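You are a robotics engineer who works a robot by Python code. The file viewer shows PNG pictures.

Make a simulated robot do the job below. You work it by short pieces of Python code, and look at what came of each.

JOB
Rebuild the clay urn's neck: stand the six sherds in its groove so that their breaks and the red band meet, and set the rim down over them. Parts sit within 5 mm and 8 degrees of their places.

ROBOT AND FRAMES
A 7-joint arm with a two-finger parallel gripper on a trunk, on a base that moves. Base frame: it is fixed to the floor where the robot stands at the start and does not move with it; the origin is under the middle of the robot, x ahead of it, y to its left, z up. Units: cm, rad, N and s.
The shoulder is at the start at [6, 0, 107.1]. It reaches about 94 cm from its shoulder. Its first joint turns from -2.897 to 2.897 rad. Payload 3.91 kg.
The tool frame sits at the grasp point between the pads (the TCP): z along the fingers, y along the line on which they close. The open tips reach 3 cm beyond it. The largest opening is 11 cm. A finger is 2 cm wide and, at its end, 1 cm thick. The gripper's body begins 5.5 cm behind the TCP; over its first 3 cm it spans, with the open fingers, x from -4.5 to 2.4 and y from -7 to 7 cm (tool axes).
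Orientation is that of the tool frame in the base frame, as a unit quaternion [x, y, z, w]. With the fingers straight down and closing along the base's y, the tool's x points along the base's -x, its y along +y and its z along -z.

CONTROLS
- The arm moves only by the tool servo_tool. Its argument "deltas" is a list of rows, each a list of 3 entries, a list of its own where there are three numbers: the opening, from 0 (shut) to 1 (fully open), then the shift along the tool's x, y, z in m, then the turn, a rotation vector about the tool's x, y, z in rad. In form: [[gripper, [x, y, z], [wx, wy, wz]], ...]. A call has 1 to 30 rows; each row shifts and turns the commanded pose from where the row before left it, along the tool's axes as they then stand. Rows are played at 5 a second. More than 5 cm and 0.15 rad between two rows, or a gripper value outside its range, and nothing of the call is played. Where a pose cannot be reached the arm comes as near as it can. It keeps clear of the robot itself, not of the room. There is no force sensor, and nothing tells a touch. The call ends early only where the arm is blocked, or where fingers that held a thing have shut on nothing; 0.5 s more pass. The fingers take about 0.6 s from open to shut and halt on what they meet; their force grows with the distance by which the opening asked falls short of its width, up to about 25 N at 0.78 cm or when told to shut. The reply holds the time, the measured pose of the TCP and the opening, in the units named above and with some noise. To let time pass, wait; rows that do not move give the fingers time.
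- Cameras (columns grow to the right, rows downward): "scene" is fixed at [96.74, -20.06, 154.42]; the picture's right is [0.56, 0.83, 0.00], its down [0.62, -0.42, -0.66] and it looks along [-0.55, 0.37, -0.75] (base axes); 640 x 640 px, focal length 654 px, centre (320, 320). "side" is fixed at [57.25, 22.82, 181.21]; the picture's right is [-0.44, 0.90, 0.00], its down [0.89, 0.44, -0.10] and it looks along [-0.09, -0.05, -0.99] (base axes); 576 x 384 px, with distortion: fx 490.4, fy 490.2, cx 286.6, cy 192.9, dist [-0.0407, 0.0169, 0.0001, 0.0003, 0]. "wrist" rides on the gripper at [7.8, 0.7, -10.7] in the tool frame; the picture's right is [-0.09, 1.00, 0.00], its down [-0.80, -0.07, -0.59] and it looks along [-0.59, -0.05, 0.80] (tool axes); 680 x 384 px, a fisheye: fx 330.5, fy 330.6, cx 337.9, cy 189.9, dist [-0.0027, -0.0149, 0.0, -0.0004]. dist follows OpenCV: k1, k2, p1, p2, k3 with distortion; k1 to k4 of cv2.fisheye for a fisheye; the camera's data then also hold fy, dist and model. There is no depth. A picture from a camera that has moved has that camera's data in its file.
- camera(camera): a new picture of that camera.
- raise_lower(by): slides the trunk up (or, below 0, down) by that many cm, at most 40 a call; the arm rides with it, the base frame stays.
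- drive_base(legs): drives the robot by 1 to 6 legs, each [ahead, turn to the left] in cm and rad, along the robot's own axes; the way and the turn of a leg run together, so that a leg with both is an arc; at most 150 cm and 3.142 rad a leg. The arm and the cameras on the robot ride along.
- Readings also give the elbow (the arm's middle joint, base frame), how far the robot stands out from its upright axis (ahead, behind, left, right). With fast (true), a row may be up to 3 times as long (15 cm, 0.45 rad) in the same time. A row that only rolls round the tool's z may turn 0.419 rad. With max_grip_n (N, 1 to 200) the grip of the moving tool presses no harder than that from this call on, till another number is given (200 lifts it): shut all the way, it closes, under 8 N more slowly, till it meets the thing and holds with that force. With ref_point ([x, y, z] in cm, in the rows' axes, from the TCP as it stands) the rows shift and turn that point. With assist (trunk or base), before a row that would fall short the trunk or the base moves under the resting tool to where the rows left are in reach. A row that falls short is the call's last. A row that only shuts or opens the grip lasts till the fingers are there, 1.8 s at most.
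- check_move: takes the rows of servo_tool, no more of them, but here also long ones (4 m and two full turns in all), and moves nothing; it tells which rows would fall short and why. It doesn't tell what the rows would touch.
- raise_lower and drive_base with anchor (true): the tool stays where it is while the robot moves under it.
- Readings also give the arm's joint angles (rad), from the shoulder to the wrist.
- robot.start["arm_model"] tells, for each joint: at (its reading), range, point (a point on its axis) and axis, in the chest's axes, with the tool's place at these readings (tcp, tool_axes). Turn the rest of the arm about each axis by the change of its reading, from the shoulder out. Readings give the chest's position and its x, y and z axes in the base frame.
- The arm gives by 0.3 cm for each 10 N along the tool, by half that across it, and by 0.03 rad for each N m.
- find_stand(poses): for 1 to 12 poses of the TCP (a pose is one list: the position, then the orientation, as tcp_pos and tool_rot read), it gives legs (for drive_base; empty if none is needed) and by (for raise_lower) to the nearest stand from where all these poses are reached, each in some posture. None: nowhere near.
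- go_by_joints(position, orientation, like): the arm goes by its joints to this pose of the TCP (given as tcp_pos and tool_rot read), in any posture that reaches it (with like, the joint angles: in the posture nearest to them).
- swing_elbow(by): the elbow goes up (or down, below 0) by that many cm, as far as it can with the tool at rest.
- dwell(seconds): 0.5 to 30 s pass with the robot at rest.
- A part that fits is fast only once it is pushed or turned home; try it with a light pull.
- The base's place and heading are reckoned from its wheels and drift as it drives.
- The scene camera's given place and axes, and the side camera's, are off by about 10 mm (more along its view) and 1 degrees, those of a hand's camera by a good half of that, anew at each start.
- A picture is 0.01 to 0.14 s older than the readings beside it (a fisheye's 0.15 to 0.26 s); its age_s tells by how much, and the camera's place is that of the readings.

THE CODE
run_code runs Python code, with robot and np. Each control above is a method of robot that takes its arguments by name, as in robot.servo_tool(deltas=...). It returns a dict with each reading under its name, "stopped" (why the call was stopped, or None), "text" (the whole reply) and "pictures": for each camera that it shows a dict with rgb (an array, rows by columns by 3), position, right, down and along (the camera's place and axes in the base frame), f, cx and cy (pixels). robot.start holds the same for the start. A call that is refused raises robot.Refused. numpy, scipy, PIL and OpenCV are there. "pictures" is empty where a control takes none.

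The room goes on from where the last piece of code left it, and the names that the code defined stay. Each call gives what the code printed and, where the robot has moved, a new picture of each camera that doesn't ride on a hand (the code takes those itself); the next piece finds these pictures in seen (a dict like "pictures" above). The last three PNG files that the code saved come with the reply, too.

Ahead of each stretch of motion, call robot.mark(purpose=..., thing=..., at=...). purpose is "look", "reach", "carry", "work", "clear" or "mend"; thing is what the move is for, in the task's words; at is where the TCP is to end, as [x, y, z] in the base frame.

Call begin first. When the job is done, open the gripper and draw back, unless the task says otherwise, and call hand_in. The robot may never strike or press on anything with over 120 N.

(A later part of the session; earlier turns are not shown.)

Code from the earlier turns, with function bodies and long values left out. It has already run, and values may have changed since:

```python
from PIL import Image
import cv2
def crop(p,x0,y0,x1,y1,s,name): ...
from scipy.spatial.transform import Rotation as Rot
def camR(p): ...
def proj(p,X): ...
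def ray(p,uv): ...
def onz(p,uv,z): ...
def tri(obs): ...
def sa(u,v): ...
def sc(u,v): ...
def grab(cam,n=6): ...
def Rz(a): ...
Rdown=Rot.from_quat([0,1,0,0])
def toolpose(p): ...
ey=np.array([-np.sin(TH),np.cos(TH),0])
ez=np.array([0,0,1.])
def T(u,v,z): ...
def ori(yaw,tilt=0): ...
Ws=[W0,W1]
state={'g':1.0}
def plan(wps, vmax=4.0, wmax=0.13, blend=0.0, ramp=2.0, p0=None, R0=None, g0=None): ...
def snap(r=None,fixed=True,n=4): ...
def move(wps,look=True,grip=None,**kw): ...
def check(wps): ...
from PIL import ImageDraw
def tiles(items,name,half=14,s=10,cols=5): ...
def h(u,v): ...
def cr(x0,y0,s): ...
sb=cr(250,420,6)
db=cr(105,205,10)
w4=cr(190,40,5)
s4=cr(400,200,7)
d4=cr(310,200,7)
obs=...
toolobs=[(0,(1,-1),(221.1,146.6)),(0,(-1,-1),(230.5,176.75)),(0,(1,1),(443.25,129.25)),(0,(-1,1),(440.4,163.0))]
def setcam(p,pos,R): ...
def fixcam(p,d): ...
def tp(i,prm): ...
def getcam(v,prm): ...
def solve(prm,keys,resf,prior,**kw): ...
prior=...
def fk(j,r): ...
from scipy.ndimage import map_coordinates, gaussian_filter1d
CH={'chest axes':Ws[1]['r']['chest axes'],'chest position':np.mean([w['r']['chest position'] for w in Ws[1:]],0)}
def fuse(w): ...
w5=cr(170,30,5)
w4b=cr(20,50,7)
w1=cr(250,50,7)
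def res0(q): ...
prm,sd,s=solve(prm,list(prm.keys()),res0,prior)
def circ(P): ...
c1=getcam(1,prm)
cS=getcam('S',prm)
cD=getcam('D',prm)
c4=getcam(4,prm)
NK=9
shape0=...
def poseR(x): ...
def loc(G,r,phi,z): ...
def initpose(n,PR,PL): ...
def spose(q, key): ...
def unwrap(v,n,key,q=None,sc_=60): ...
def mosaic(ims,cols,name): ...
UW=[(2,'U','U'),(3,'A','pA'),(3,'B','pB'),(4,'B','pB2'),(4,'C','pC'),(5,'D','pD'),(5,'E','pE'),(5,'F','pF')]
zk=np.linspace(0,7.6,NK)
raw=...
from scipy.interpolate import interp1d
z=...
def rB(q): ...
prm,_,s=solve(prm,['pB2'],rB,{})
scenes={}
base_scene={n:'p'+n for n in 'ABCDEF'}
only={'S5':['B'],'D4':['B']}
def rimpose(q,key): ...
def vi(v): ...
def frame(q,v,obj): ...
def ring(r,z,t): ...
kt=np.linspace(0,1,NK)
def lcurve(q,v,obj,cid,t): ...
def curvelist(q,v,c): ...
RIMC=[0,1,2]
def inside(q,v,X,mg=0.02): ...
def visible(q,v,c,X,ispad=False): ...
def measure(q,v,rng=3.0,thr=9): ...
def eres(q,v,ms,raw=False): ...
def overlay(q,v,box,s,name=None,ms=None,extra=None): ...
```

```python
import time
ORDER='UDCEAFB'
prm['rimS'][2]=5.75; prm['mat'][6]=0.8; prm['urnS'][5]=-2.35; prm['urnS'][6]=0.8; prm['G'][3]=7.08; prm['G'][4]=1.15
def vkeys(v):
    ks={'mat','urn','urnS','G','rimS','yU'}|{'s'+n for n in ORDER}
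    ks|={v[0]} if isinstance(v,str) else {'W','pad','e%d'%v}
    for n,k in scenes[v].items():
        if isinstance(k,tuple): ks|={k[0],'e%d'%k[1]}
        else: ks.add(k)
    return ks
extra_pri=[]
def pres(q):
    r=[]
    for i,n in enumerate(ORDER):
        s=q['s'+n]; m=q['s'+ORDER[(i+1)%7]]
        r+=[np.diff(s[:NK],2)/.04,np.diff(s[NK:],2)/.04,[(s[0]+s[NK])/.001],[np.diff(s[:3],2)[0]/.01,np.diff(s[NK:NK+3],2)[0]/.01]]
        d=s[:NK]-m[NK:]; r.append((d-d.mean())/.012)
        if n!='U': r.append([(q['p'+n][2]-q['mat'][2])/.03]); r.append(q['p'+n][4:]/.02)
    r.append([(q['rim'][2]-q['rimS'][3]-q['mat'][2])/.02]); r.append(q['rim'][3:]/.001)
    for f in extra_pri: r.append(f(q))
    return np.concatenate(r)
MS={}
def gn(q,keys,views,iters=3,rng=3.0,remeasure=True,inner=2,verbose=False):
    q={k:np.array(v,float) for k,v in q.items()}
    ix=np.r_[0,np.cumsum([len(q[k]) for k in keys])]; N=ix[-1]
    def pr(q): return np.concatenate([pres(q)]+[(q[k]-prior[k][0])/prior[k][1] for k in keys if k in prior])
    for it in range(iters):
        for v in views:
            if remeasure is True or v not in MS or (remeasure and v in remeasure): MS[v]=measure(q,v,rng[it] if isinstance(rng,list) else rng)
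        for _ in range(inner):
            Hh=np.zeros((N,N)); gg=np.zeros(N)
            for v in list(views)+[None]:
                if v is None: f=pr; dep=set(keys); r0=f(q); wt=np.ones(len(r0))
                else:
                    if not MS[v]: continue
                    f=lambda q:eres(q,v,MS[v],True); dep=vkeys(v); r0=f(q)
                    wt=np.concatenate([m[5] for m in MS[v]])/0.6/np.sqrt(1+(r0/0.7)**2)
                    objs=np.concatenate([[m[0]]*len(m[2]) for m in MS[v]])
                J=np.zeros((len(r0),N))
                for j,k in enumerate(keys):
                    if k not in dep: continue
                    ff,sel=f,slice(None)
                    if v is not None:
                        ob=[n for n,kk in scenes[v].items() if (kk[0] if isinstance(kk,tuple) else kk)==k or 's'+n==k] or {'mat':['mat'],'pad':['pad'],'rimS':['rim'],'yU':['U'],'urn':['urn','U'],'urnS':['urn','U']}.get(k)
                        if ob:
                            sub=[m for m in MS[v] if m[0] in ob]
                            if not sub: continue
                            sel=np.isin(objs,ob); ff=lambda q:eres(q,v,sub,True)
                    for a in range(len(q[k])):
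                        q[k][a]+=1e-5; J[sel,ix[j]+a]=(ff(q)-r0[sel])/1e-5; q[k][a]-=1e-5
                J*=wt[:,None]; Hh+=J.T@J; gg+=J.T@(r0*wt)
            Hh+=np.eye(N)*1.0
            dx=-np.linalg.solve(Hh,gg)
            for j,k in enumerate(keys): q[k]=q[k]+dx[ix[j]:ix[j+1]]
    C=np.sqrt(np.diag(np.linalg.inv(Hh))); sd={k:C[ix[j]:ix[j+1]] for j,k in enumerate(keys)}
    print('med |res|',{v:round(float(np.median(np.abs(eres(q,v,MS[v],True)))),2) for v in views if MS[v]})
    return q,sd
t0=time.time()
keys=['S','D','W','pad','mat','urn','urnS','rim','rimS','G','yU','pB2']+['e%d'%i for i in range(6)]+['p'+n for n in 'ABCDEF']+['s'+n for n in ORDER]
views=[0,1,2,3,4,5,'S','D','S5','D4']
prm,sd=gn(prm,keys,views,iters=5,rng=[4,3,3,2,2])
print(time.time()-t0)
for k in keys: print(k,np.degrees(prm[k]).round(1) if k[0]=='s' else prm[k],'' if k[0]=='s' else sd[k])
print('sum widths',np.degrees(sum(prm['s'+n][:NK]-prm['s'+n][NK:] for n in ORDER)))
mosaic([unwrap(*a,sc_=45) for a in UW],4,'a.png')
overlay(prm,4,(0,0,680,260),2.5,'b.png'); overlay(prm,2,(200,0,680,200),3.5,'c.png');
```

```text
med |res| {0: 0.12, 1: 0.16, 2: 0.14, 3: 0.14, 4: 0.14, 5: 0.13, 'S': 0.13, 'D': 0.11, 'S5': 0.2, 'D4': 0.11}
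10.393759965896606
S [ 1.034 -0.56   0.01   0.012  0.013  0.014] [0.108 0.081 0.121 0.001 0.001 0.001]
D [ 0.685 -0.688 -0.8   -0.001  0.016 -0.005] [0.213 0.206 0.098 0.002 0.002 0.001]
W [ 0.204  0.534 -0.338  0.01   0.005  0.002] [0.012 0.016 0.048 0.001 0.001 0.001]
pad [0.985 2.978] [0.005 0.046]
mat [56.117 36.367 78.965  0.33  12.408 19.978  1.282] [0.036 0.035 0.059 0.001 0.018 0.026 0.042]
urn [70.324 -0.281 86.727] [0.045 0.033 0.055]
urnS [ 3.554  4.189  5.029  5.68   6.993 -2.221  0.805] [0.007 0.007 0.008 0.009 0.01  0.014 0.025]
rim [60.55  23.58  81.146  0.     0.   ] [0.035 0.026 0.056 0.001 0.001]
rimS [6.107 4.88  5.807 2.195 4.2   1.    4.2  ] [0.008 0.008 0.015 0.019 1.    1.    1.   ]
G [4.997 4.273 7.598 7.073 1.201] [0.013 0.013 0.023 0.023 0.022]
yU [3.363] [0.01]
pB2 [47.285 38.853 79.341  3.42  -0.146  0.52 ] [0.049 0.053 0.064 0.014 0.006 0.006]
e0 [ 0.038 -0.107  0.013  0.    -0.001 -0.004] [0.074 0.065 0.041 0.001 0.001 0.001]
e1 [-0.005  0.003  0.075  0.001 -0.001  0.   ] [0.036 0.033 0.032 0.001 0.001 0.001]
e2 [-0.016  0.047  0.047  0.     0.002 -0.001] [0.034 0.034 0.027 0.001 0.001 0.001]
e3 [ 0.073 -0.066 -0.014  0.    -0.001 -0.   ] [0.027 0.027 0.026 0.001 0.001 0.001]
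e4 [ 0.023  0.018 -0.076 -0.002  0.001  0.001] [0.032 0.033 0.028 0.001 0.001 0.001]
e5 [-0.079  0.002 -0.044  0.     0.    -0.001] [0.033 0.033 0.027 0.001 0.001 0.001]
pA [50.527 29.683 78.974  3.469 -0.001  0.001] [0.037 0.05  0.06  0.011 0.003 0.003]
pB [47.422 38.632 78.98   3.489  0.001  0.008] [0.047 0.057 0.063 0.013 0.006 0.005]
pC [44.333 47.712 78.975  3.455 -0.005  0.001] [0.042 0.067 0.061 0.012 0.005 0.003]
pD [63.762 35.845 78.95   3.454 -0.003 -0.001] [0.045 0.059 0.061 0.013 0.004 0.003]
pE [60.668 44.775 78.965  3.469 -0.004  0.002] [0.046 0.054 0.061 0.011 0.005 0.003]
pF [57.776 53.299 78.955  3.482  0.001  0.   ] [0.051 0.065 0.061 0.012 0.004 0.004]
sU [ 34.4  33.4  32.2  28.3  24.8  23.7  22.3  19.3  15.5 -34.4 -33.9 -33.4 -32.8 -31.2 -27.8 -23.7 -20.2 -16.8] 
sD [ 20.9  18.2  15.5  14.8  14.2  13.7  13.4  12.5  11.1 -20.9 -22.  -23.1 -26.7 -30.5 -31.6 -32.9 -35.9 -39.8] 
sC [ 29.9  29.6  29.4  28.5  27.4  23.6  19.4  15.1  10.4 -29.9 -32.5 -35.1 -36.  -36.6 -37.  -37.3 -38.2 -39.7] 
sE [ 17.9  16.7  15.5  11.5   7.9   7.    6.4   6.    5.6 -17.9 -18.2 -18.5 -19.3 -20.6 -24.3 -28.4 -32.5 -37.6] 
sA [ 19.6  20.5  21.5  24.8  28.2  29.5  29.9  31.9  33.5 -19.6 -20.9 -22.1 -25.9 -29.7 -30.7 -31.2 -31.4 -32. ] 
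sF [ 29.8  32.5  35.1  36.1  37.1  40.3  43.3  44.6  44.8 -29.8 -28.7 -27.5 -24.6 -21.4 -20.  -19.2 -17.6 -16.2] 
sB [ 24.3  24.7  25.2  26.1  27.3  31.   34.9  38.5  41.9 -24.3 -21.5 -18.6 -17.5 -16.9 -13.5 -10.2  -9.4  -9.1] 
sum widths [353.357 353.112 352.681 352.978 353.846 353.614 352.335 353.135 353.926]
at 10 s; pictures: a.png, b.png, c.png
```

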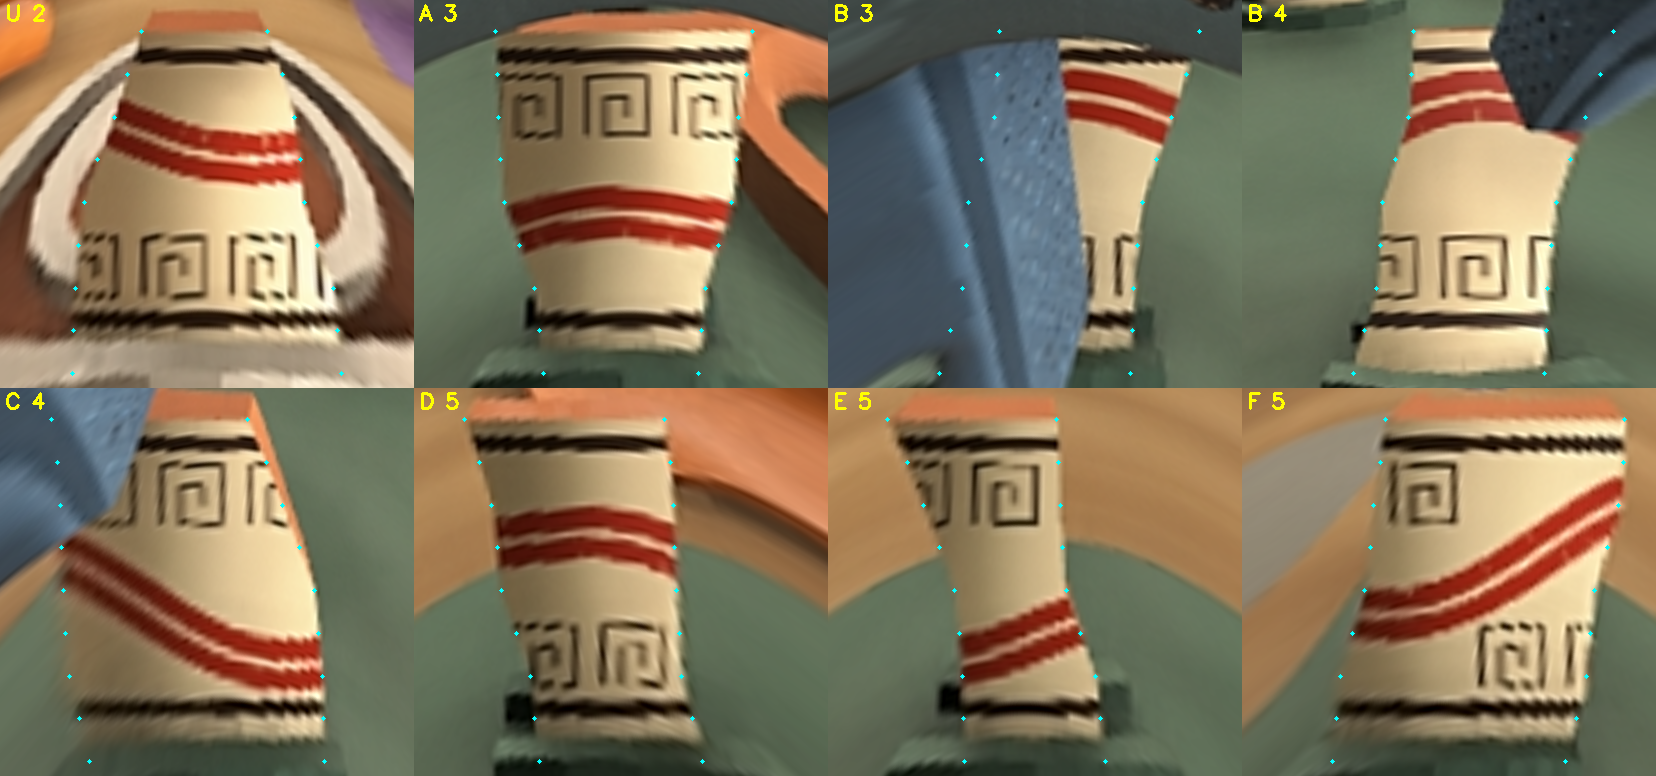

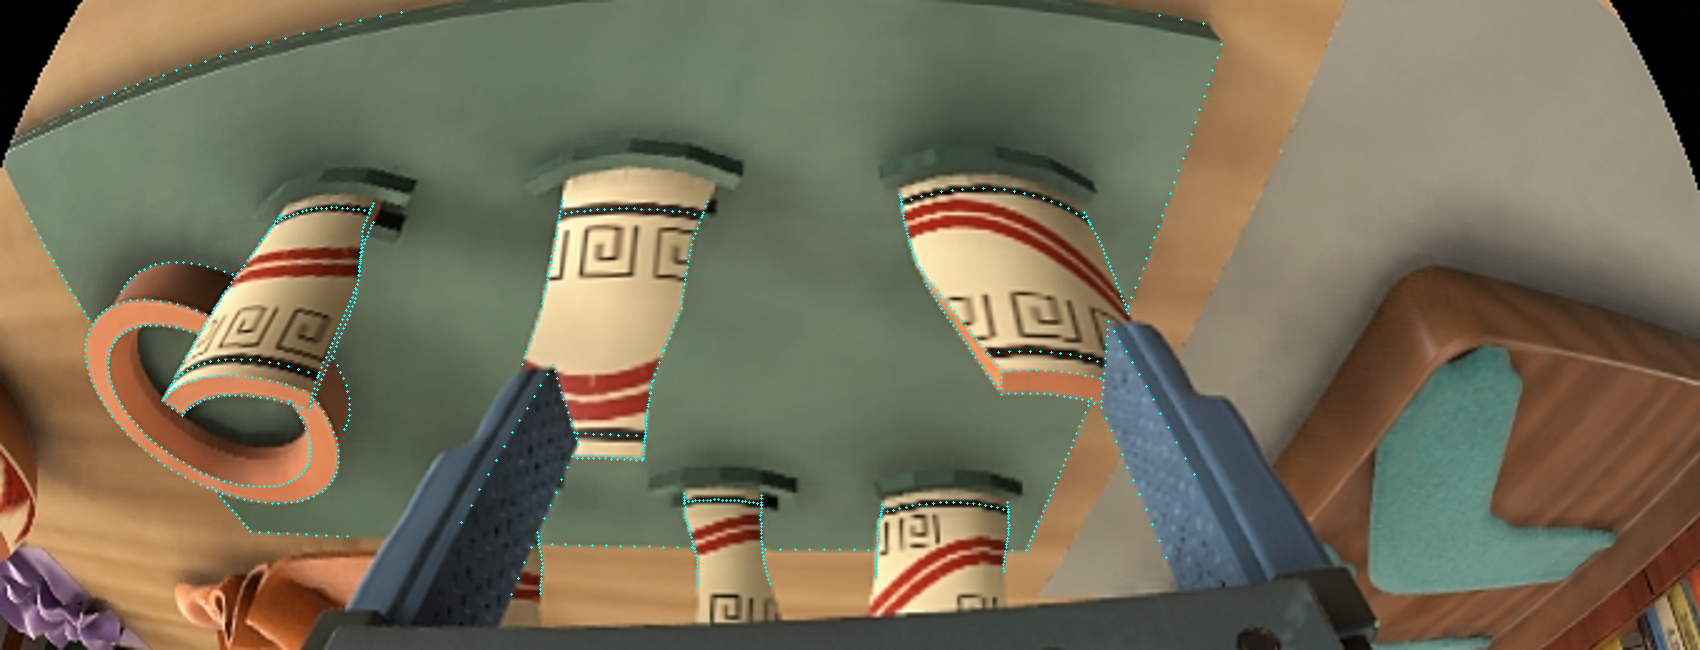

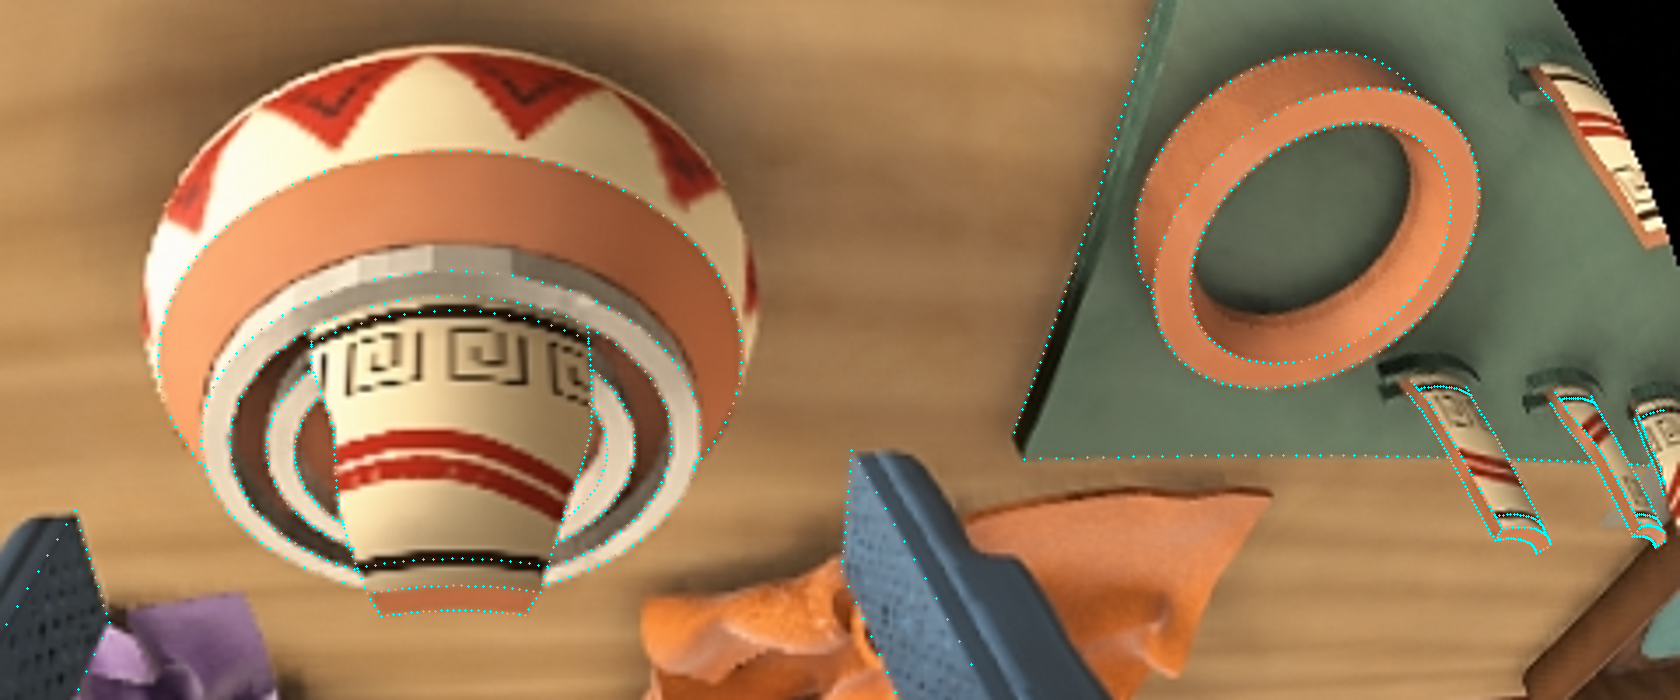

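```python
PHG={'D':-10,'C':-10,'E':-10,'A':0,'F':10,'B':11}
OPT={'D':1,'C':1,'E':1,'B':-1,'F':-1,'A':-1}
ZG=7.3; GO=2.8/11
def grasp_pose(q,n,o,R):
    G=q['G']; ph=np.radians(PHG[n]); rg=(G[0]+np.sqrt(G[1]**2-1))/2
    return o+R@loc(G,rg,ph,ZG), Rot.from_matrix(R)*ori(ph+OPT[n]*np.pi/2)
def slots(q):
    d=[np.mean(q['s'+n][:NK]-q['s'+ORDER[(i+1)%7]][NK:]) for i,n in enumerate(ORDER)]
    gap=(2*np.pi-sum(d))/7
    return {n:q['yU'][0]+sum(d[:i])+gap*i for i,n in enumerate(ORDER)},gap
def slot_pose(q,a,dz=0):
    R=Rz(a).as_matrix(); rm=(q['urnS'][1]+q['urnS'][2])/2
    return q['urn']+np.array([0,0,-q['urnS'][6]+dz])+R[:,0]*rm,R
sl_,gap=slots(prm); print({k:round(np.degrees(v),1) for k,v in sl_.items()},np.degrees(gap))
cur=dict(scenes[5])
def track(keys=(),fixed=(),rng=[4,3,2,2]):
    global prm
    i=len(Ws)-1; w=Ws[i]; w['tp']=fuse(w); scenes[i]=dict(cur); prm.setdefault('e%d'%i,np.zeros(6))
    for n,k in cur.items():
        if isinstance(k,tuple): scenes[i][n]=(k[0],i)
    vs=[i]
    for f in fixed: 
        v=f+str(i); scenes[v]=dict(scenes[i]); vs.append(v)
    prm,sd=gn(prm,['e%d'%i]+list(keys),vs,iters=len(rng),rng=rng)
    for k in ['e%d'%i]+list(keys): print(k,prm[k],sd[k])
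    pp,RR=tp(i,prm); print('actual-cmd',pp-w['cmd'][0],(RR*w['cmd'][1].inv()).as_rotvec())
    state['p'],state['R']=pp,RR
    return i
state['p'],state['R']=tp(5,prm)
gp,gR=grasp_pose(prm,'D',prm['pD'][:3],Rz(prm['pD'][3]).as_matrix())
pp_,pR_=grasp_pose(prm,'D',*slot_pose(prm,sl_['D']))
check([(gp+5*ez,gR,GO),(gp,gR,GO),(gp+16*ez,gR,0),(pp_+9*ez,pR_,0),(pp_,pR_,0)])
robot.mark(purpose="reach",thing="first sherd",at=[float(x) for x in gp])
w=move([(gp+7.5*ez,gR,GO),(gp+4.6*ez,gR,GO,2.5)],wmax=0.145)
i=track()
overlay(prm,i,(0,0,680,260),2.5,'a.png');
```

```text
{'U': np.float64(192.7), 'D': np.float64(248.9), 'C': np.float64(300.6), 'E': np.float64(349.4), 'A': np.float64(387.9), 'F': np.float64(438.2), 'B': np.float64(493.0)} 0.9684976963190816
every row is in reach
17 rows; tcp [63.7, 36.75, 91.12] gap 2.86 j [-1.002, 0.993, -1.031, 1.649, 0.951, 1.077, 1.407] trunk [-51.6, 9.4]
view 6 pos [63.471 36.567 91.137] err [-0.169 -0.073  0.287] roterr [ 0.    -0.003  0.001]
med |res| {6: 0.27}
e6 [ 0.172  0.176  0.001 -0.003  0.    -0.002] [0.007 0.013 0.016 0.001 0.001 0.001]
actual-cmd [0.114 0.2   0.205] [-0.004 -0.002 -0.001]
at 13 s; pictures: scene, side, a.png
```

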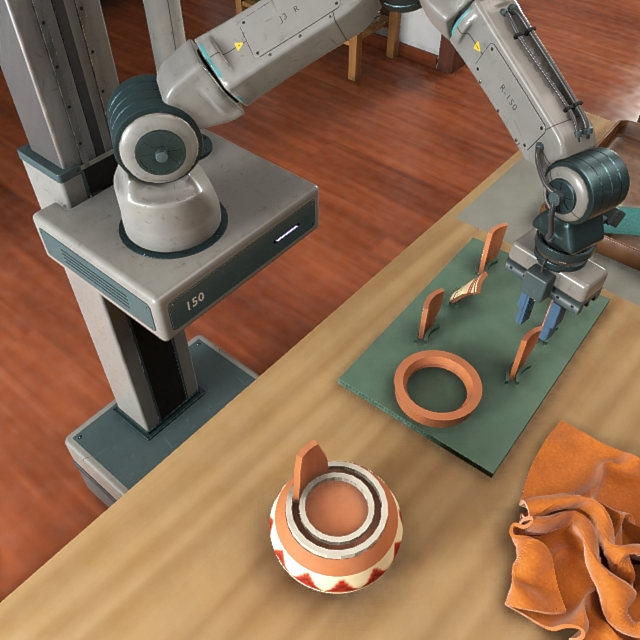

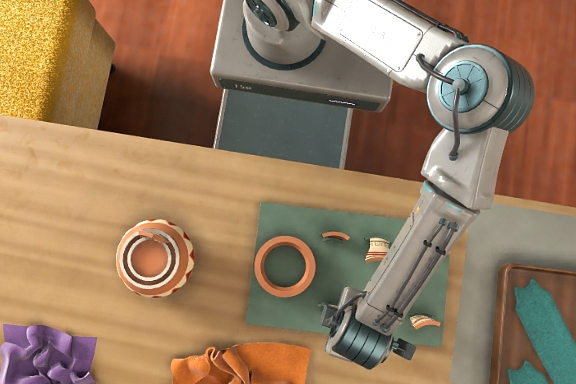

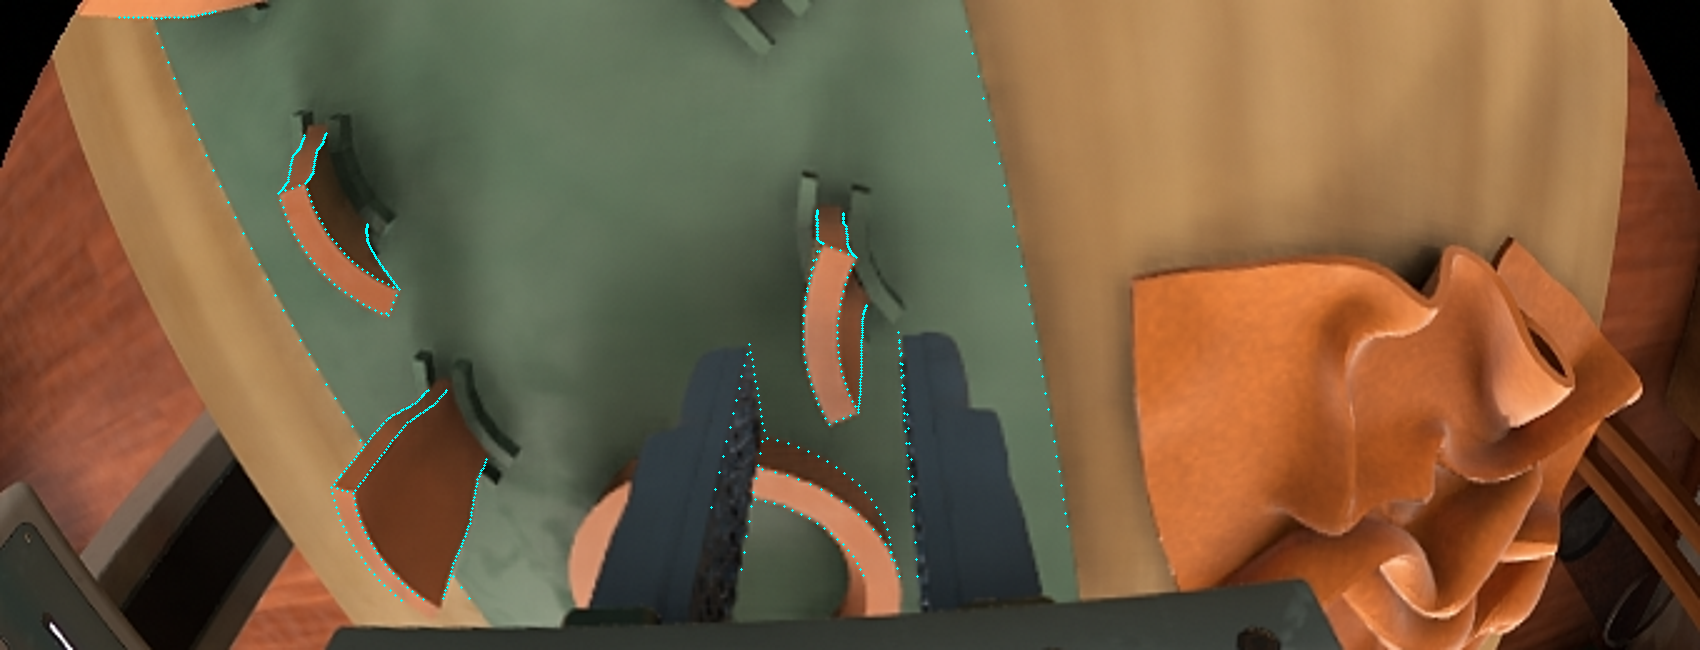

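```python
keys.append('e6'); views.append(6)
for j in range(1,200): prior['e%d'%j]=(0,np.array([.07,.07,.07,.002,.002,.002]))
prm,sd=gn(prm,keys,views,iters=3,rng=[3,2,2])
for k in keys: print(k,np.degrees(prm[k]).round(1) if k[0]=='s' else prm[k],'' if k[0]=='s' else sd[k])
print('sum widths',np.degrees(sum(prm['s'+n][:NK]-prm['s'+n][NK:] for n in ORDER)))
overlay(prm,6,(250,50,430,250),6,'a.png'); overlay(prm,3,(80,50,680,260),3,'b.png');
for v in (1,3,6): print(v,[(m[1],round(float(np.mean(eres(prm,v,[m],True))),2)) for m in MS[v] if m[0]=='pad'])
```

```text
med |res| {0: 0.13, 1: 0.16, 2: 0.13, 3: 0.14, 4: 0.14, 5: 0.12, 'S': 0.13, 'D': 0.11, 'S5': 0.15, 'D4': 0.1, 6: 0.15}
S [ 0.868 -0.471 -0.005  0.012  0.012  0.014] [0.114 0.092 0.126 0.001 0.001 0.001]
D [ 0.537 -0.666 -0.953 -0.001  0.015 -0.005] [0.209 0.207 0.113 0.002 0.002 0.001]
W [ 0.22   0.544 -0.332  0.01   0.003  0.003] [0.012 0.018 0.048 0.001 0.001 0.001]
pad [0.985 2.971] [0.005 0.047]
mat [56.086 36.305 79.017  0.331 12.393 19.931  1.268] [0.037 0.037 0.062 0.001 0.019 0.029 0.042]
urn [70.258 -0.261 86.779] [0.051 0.043 0.058]
urnS [ 3.548  4.182  5.021  5.67   6.981 -2.221  0.799] [0.008 0.008 0.009 0.009 0.011 0.014 0.025]
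rim [60.5   23.552 81.2    0.     0.   ] [0.036 0.031 0.059 0.001 0.001]
rimS [6.095 4.871 5.792 2.193 4.2   1.    4.2  ] [0.009 0.009 0.015 0.019 1.    1.    1.   ]
G [4.989 4.272 7.586 7.058 1.202] [0.013 0.013 0.023 0.023 0.021]
yU [3.367] [0.01]
pB2 [47.269 38.784 79.395  3.419 -0.143  0.515] [0.043 0.055 0.064 0.01  0.005 0.004]
e0 [-0.011 -0.047  0.     0.    -0.    -0.004] [0.084 0.075 0.042 0.001 0.001 0.001]
e1 [-0.08   0.018  0.052  0.001 -0.001  0.001] [0.045 0.044 0.038 0.001 0.001 0.001]
e2 [-0.04   0.076  0.065 -0.     0.004 -0.   ] [0.044 0.044 0.033 0.001 0.001 0.001]
e3 [ 0.076 -0.1   -0.016 -0.    -0.001  0.   ] [0.034 0.033 0.032 0.001 0.001 0.001]
e4 [ 0.036 -0.05  -0.085 -0.003  0.002  0.001] [0.039 0.038 0.032 0.001 0.001 0.001]
e5 [-0.101 -0.059 -0.048 -0.     0.    -0.001] [0.041 0.038 0.032 0.001 0.001 0.001]
pA [50.493 29.644 79.02   3.467 -0.002  0.002] [0.038 0.051 0.063 0.01  0.003 0.003]
pB [47.398 38.555 79.03   3.492  0.002  0.007] [0.047 0.058 0.065 0.012 0.006 0.005]
pC [44.32  47.606 79.024  3.457 -0.005 -0.   ] [0.046 0.068 0.064 0.012 0.005 0.003]
pD [63.694 35.779 79.005  3.462 -0.001  0.   ] [0.044 0.059 0.064 0.012 0.004 0.003]
pE [60.614 44.701 79.021  3.468 -0.004  0.001] [0.047 0.055 0.064 0.011 0.005 0.003]
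pF [57.733 53.192 79.009  3.482  0.001 -0.001] [0.053 0.066 0.064 0.012 0.004 0.004]
sU [ 34.2  33.1  31.9  28.   24.5  23.4  22.   19.   15.1 -34.2 -33.9 -33.6 -33.  -31.4 -28.1 -23.9 -20.4 -17. ] 
sD [ 20.9  18.1  15.4  14.7  14.1  13.5  13.1  12.2  10.9 -20.9 -22.1 -23.2 -26.9 -30.6 -31.8 -33.1 -36.  -40. ] 
sC [ 29.7  29.5  29.3  28.3  27.3  23.4  19.2  14.9  10.3 -29.7 -32.4 -35.1 -36.1 -36.6 -37.  -37.4 -38.3 -39.7] 
sE [ 17.8  16.7  15.6  11.5   8.    7.1   6.5   6.1   5.7 -17.8 -18.1 -18.3 -19.2 -20.5 -24.2 -28.2 -32.4 -37.5] 
sA [ 19.7  20.6  21.5  24.7  28.2  29.5  30.   31.9  33.4 -19.7 -20.9 -22.  -25.8 -29.6 -30.6 -31.1 -31.2 -31.9] 
sF [ 29.7  32.4  35.   36.1  37.   40.2  43.1  44.5  44.7 -29.7 -28.6 -27.6 -24.6 -21.4 -20.  -19.2 -17.6 -16.3] 
sB [ 24.4  24.7  25.   25.9  27.1  30.8  34.6  38.3  41.8 -24.4 -21.5 -18.6 -17.6 -17.  -13.6 -10.4  -9.6  -9.2] 
e6 [ 0.102  0.122  0.033 -0.002 -0.    -0.001] [0.04  0.041 0.035 0.001 0.001 0.001]
sum widths [352.828 352.62  352.218 352.418 353.421 353.103 351.871 352.522 353.599]
1 [((-1, -1), -0.06), ((-1, 0), 0.03), ((-1, 1), -0.11), ((1, -1), -0.14), ((1, 0), 0.07), ((1, 1), 0.14)]
3 [((-1, -1), 0.07), ((-1, 0), -0.16), ((-1, 1), 0.17), ((1, -1), -0.17), ((1, 0), 0.12), ((1, 1), 0.21)]
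6 [((-1, -1), -0.81), ((-1, 0), 1.42), ((-1, 1), -0.58), ((1, -1), -0.04), ((1, 0), -0.33), ((1, 1), -0.64)]
at 13 s; pictures: a.png, b.png
```

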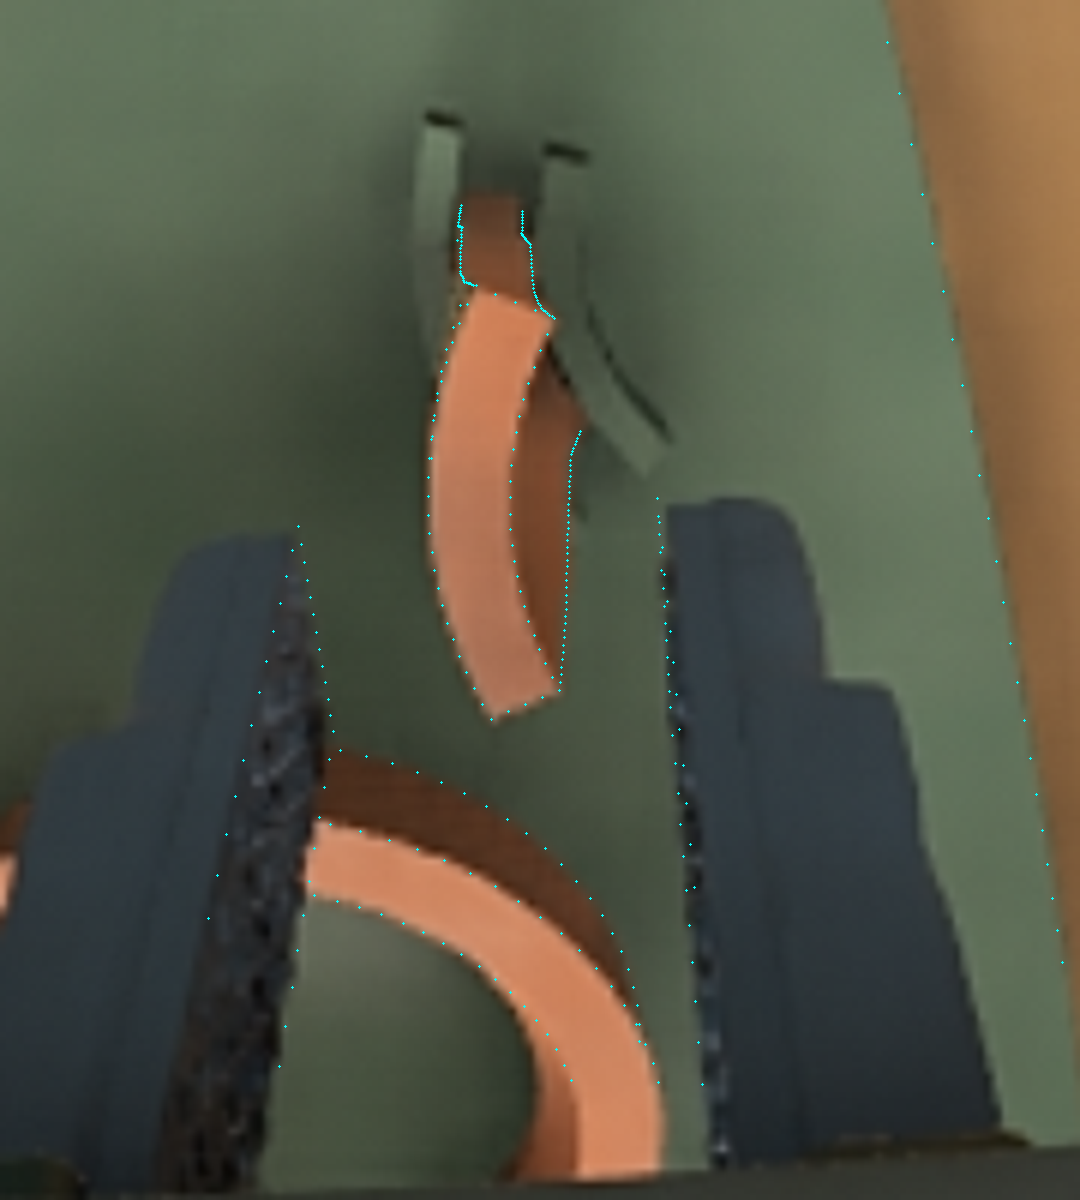

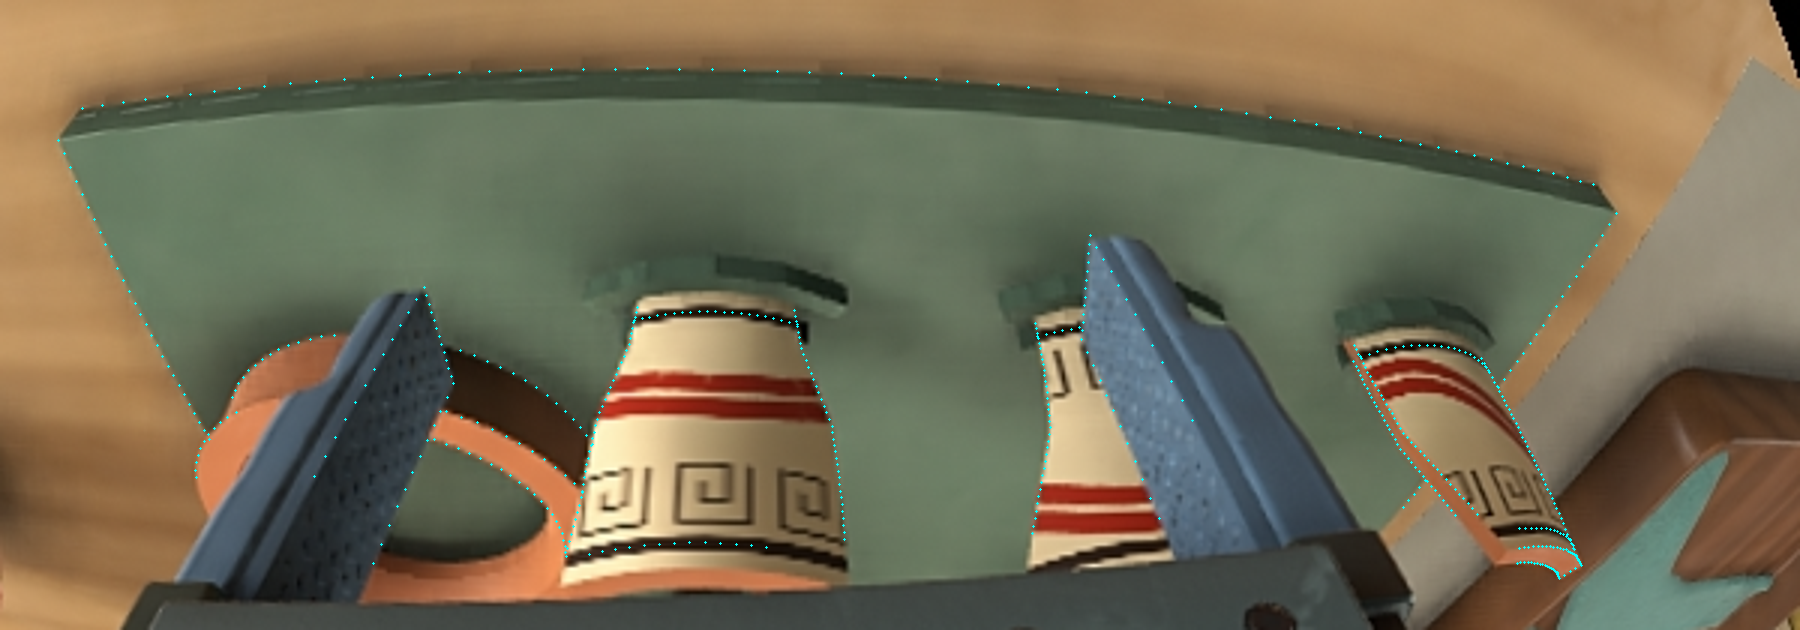

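```python
def sethand(n,i):
    # initial in-hand pose from the last world pose
    o,R=spose(prm,cur[n]); pp,RR=fuse(Ws[i]); e=prm['e%d'%(i-1)]; pp=pp+e[:3]; prm['e%d'%i]=e.copy()
    M=(RR*Rdown.inv()).as_matrix(); Rl=M.T@R; yaw=np.arctan2(Rl[1,0],Rl[0,0]); tv=(Rot.from_matrix(Rl)*Rz(-yaw)).as_rotvec()
    prm['h'+n]=np.r_[M.T@(o-pp),yaw,tv[:2]]; cur[n]=('h'+n,i)
    prior['h'+n]=(prm['h'+n].copy(),np.array([.1,.1,.05,.03,.02,.02])); print('hand init',prm['h'+n])
def pick(n,vertical=True):
    o,R=spose(prm,cur[n])
    if vertical: R=Rz(prm[cur[n]][3]).as_matrix()
    gp,gR=grasp_pose(prm,n,o,R)
    rows,out=plan([(gp,gR,GO)],vmax=2.0)
    rows+=[[GO,[0,0,0],[0,0,0]],[0.0,[0,0,0],[0,0,0]]]
    r=robot.servo_tool(deltas=rows,max_grip_n=12)
    print(r['stopped'],r['tcp_pos'],r['finger_gap'],r['joint angles'])
    state.update(p=gp,R=gR,g=0.0); w=snap(r); w['cmd']=(gp,gR); i=len(Ws)-1
    sethand(n,i); track(['h'+n]); return i
state['p'],state['R']=tp(6,prm)
i=pick('D')
overlay(prm,i,(0,0,680,260),2.5,'a.png'); overlay(prm,i,(250,50,430,250),6,'b.png');
```

```text
None [63.44, 36.62, 86.23] 0.79 [-0.976, 1.059, -0.976, 1.667, 1.028, 1.009, 1.349]
hand init [ 0.931  0.094 -7.266 -1.397 -0.001 -0.006]
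med |res| {7: 0.16}
e7 [ 0.132  0.097 -0.022  0.     0.    -0.001] [0.013 0.013 0.017 0.001 0.001 0.001]
hD [ 0.923  0.041 -7.261 -1.394  0.006 -0.007] [0.053 0.016 0.047 0.006 0.002 0.006]
actual-cmd [-0.068  0.05  -0.085] [ 0.006  0.001 -0.001]
at 16 s; pictures: scene, side, a.png, b.png
```

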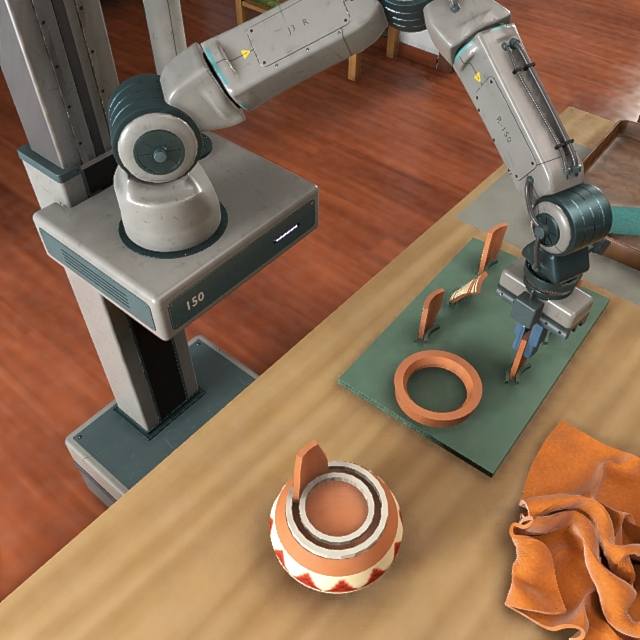

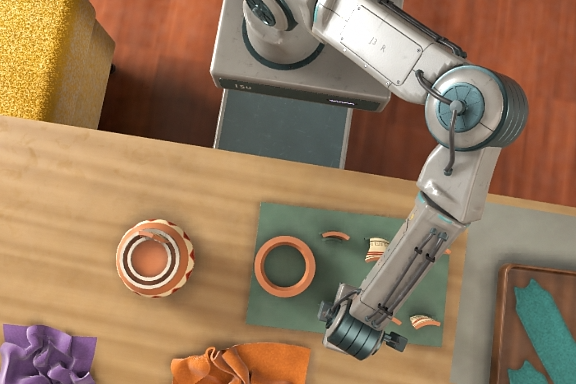

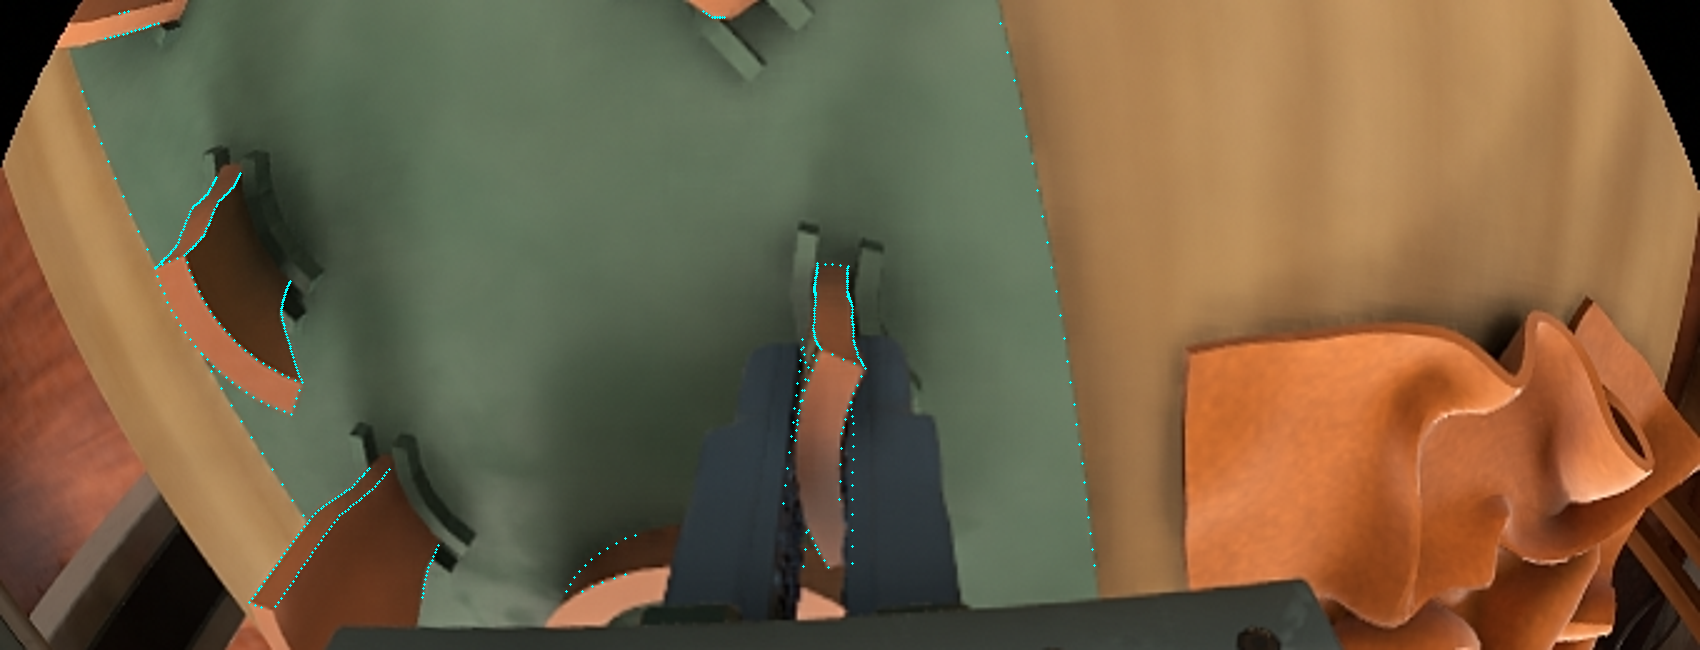

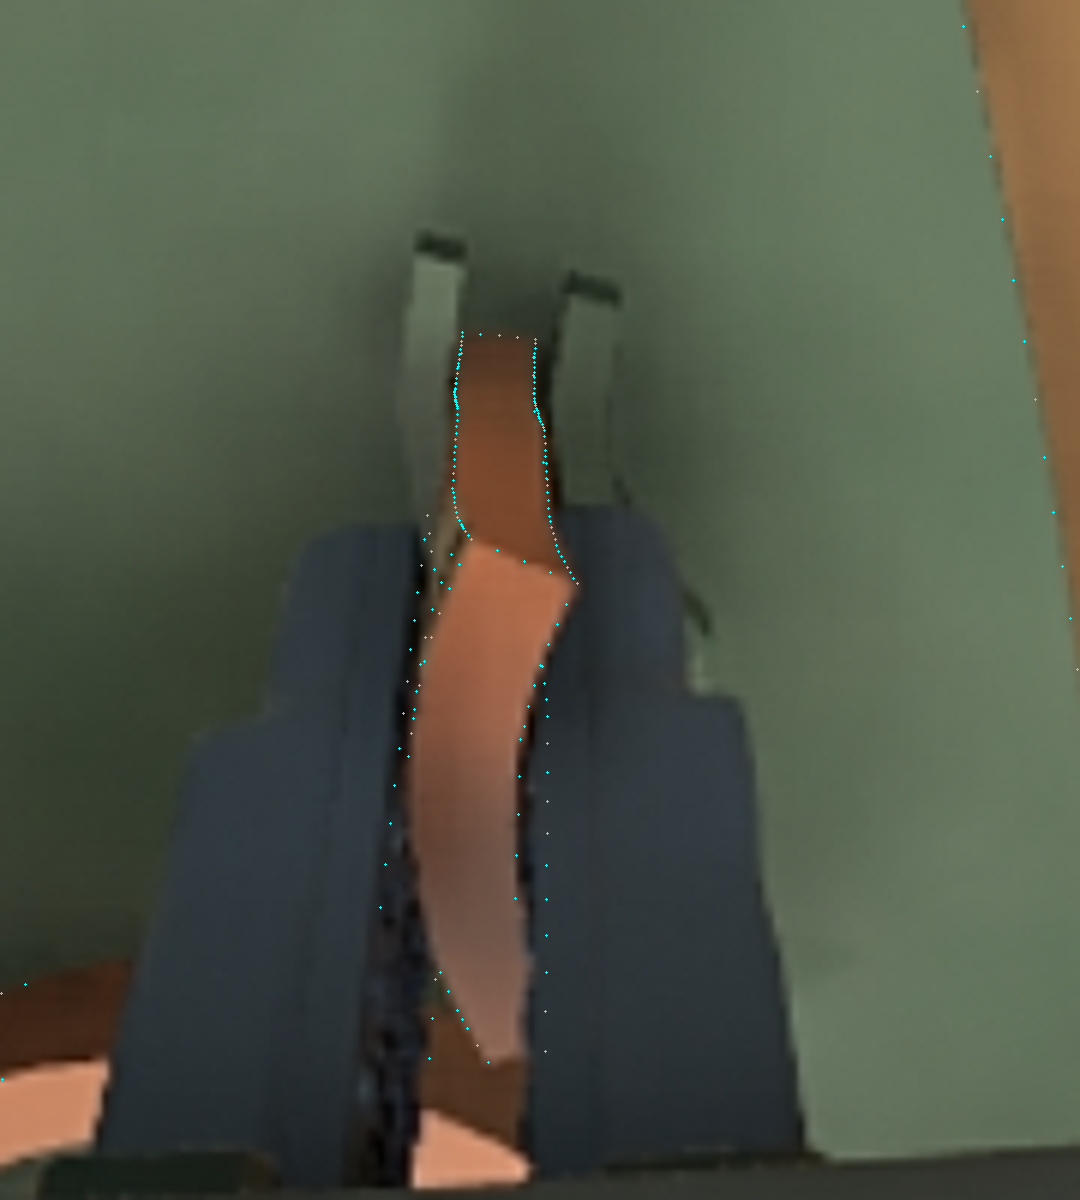

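```python
def tool_for(n,o,R,q=None):
    q=q or prm; x=q['h'+n]; M=R@poseR(x).T
    return o-M@x[:3], Rot.from_matrix(M)*Rdown
def report(n,key=None,q=None):
    q=q or prm; key=key or cur[n]
    if isinstance(key,tuple): key=(key[0],len(Ws)-1)
    o,R=spose(q,key); G=q['G']; s=q['s'+n]; sl,_=slots(q); Rm=(G[0]+G[1])/2
    for lab,k,z in (('bottom',0,0),('top',NK-1,G[2])):
        ph=np.array([s[NK+k],(s[k]+s[NK+k])/2,s[k]]); X=loc(G,Rm,ph,z)@R.T+o-q['urn']
        da=(np.arctan2(X[:,1],X[:,0])-ph-sl[n]+np.pi)%(2*np.pi)-np.pi
        print(n,lab,'dr',np.hypot(X[:,0],X[:,1])-(q['urnS'][1]+q['urnS'][2])/2,'dang',np.degrees(da).round(2),'dz',X[:,2]+q['urnS'][6]-z)
sl_,gap=slots(prm)
n='D'
fp,fR=tool_for(n,*slot_pose(prm,sl_[n]))
hp,hR=tool_for(n,*slot_pose(prm,sl_[n]+np.radians(3),1.6))
p0,R0=state['p'],state['R']
def mixR(a,b,t): return a*Rot.from_rotvec((a.inv()*b).as_rotvec()*t)
mid=p0+(hp-p0)*0.6; mid[2]=103; top=hp.copy(); top[2]=103.5
wp=[(p0+5*ez,R0,0,2.0),(mid,mixR(R0,hR,.65),0),(top,hR,0),(hp,hR,0,2.0)]
check(wp)
robot.mark(purpose="carry",thing="first sherd",at=[float(x) for x in fp])
w=move(wp)
i=track(['hD']); report('D')
overlay(prm,i,(190,0,510,250),4.5,'a.png'); scenes['S%d'%i]=dict(scenes[i]); overlay(prm,'S%d'%i,(240,400,430,610),5,'b.png');
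```

```text
every row is in reach
20 rows; tcp [67.93, -4.26, 94.74] gap 0.79 j [-0.201, 0.717, -0.901, 1.854, 0.689, 0.929, -0.237] trunk [-51.6, 9.4]
view 8 pos [68.057 -4.301 94.819] err [-0.019 -0.074 -0.028] roterr [ 0.     0.002 -0.002]
med |res| {8: 0.25}
e8 [ 0.051  0.046  0.243  0.    -0.004  0.002] [0.008 0.009 0.014 0.001 0.001 0.001]
hD [ 0.822  0.042 -7.286 -1.414  0.009  0.006] [0.056 0.018 0.047 0.007 0.002 0.006]
actual-cmd [-0.053 -0.023  0.147] [-0.001 -0.003 -0.   ]
D bottom dr [0.031 0.022 0.014] dang [1.51 1.52 1.57] dz [1.742 1.725 1.712]
D top dr [0.025 0.049 0.069] dang [2.5  2.45 2.28] dz [1.757 1.736 1.717]
at 20 s; pictures: scene, side, a.png, b.png
```

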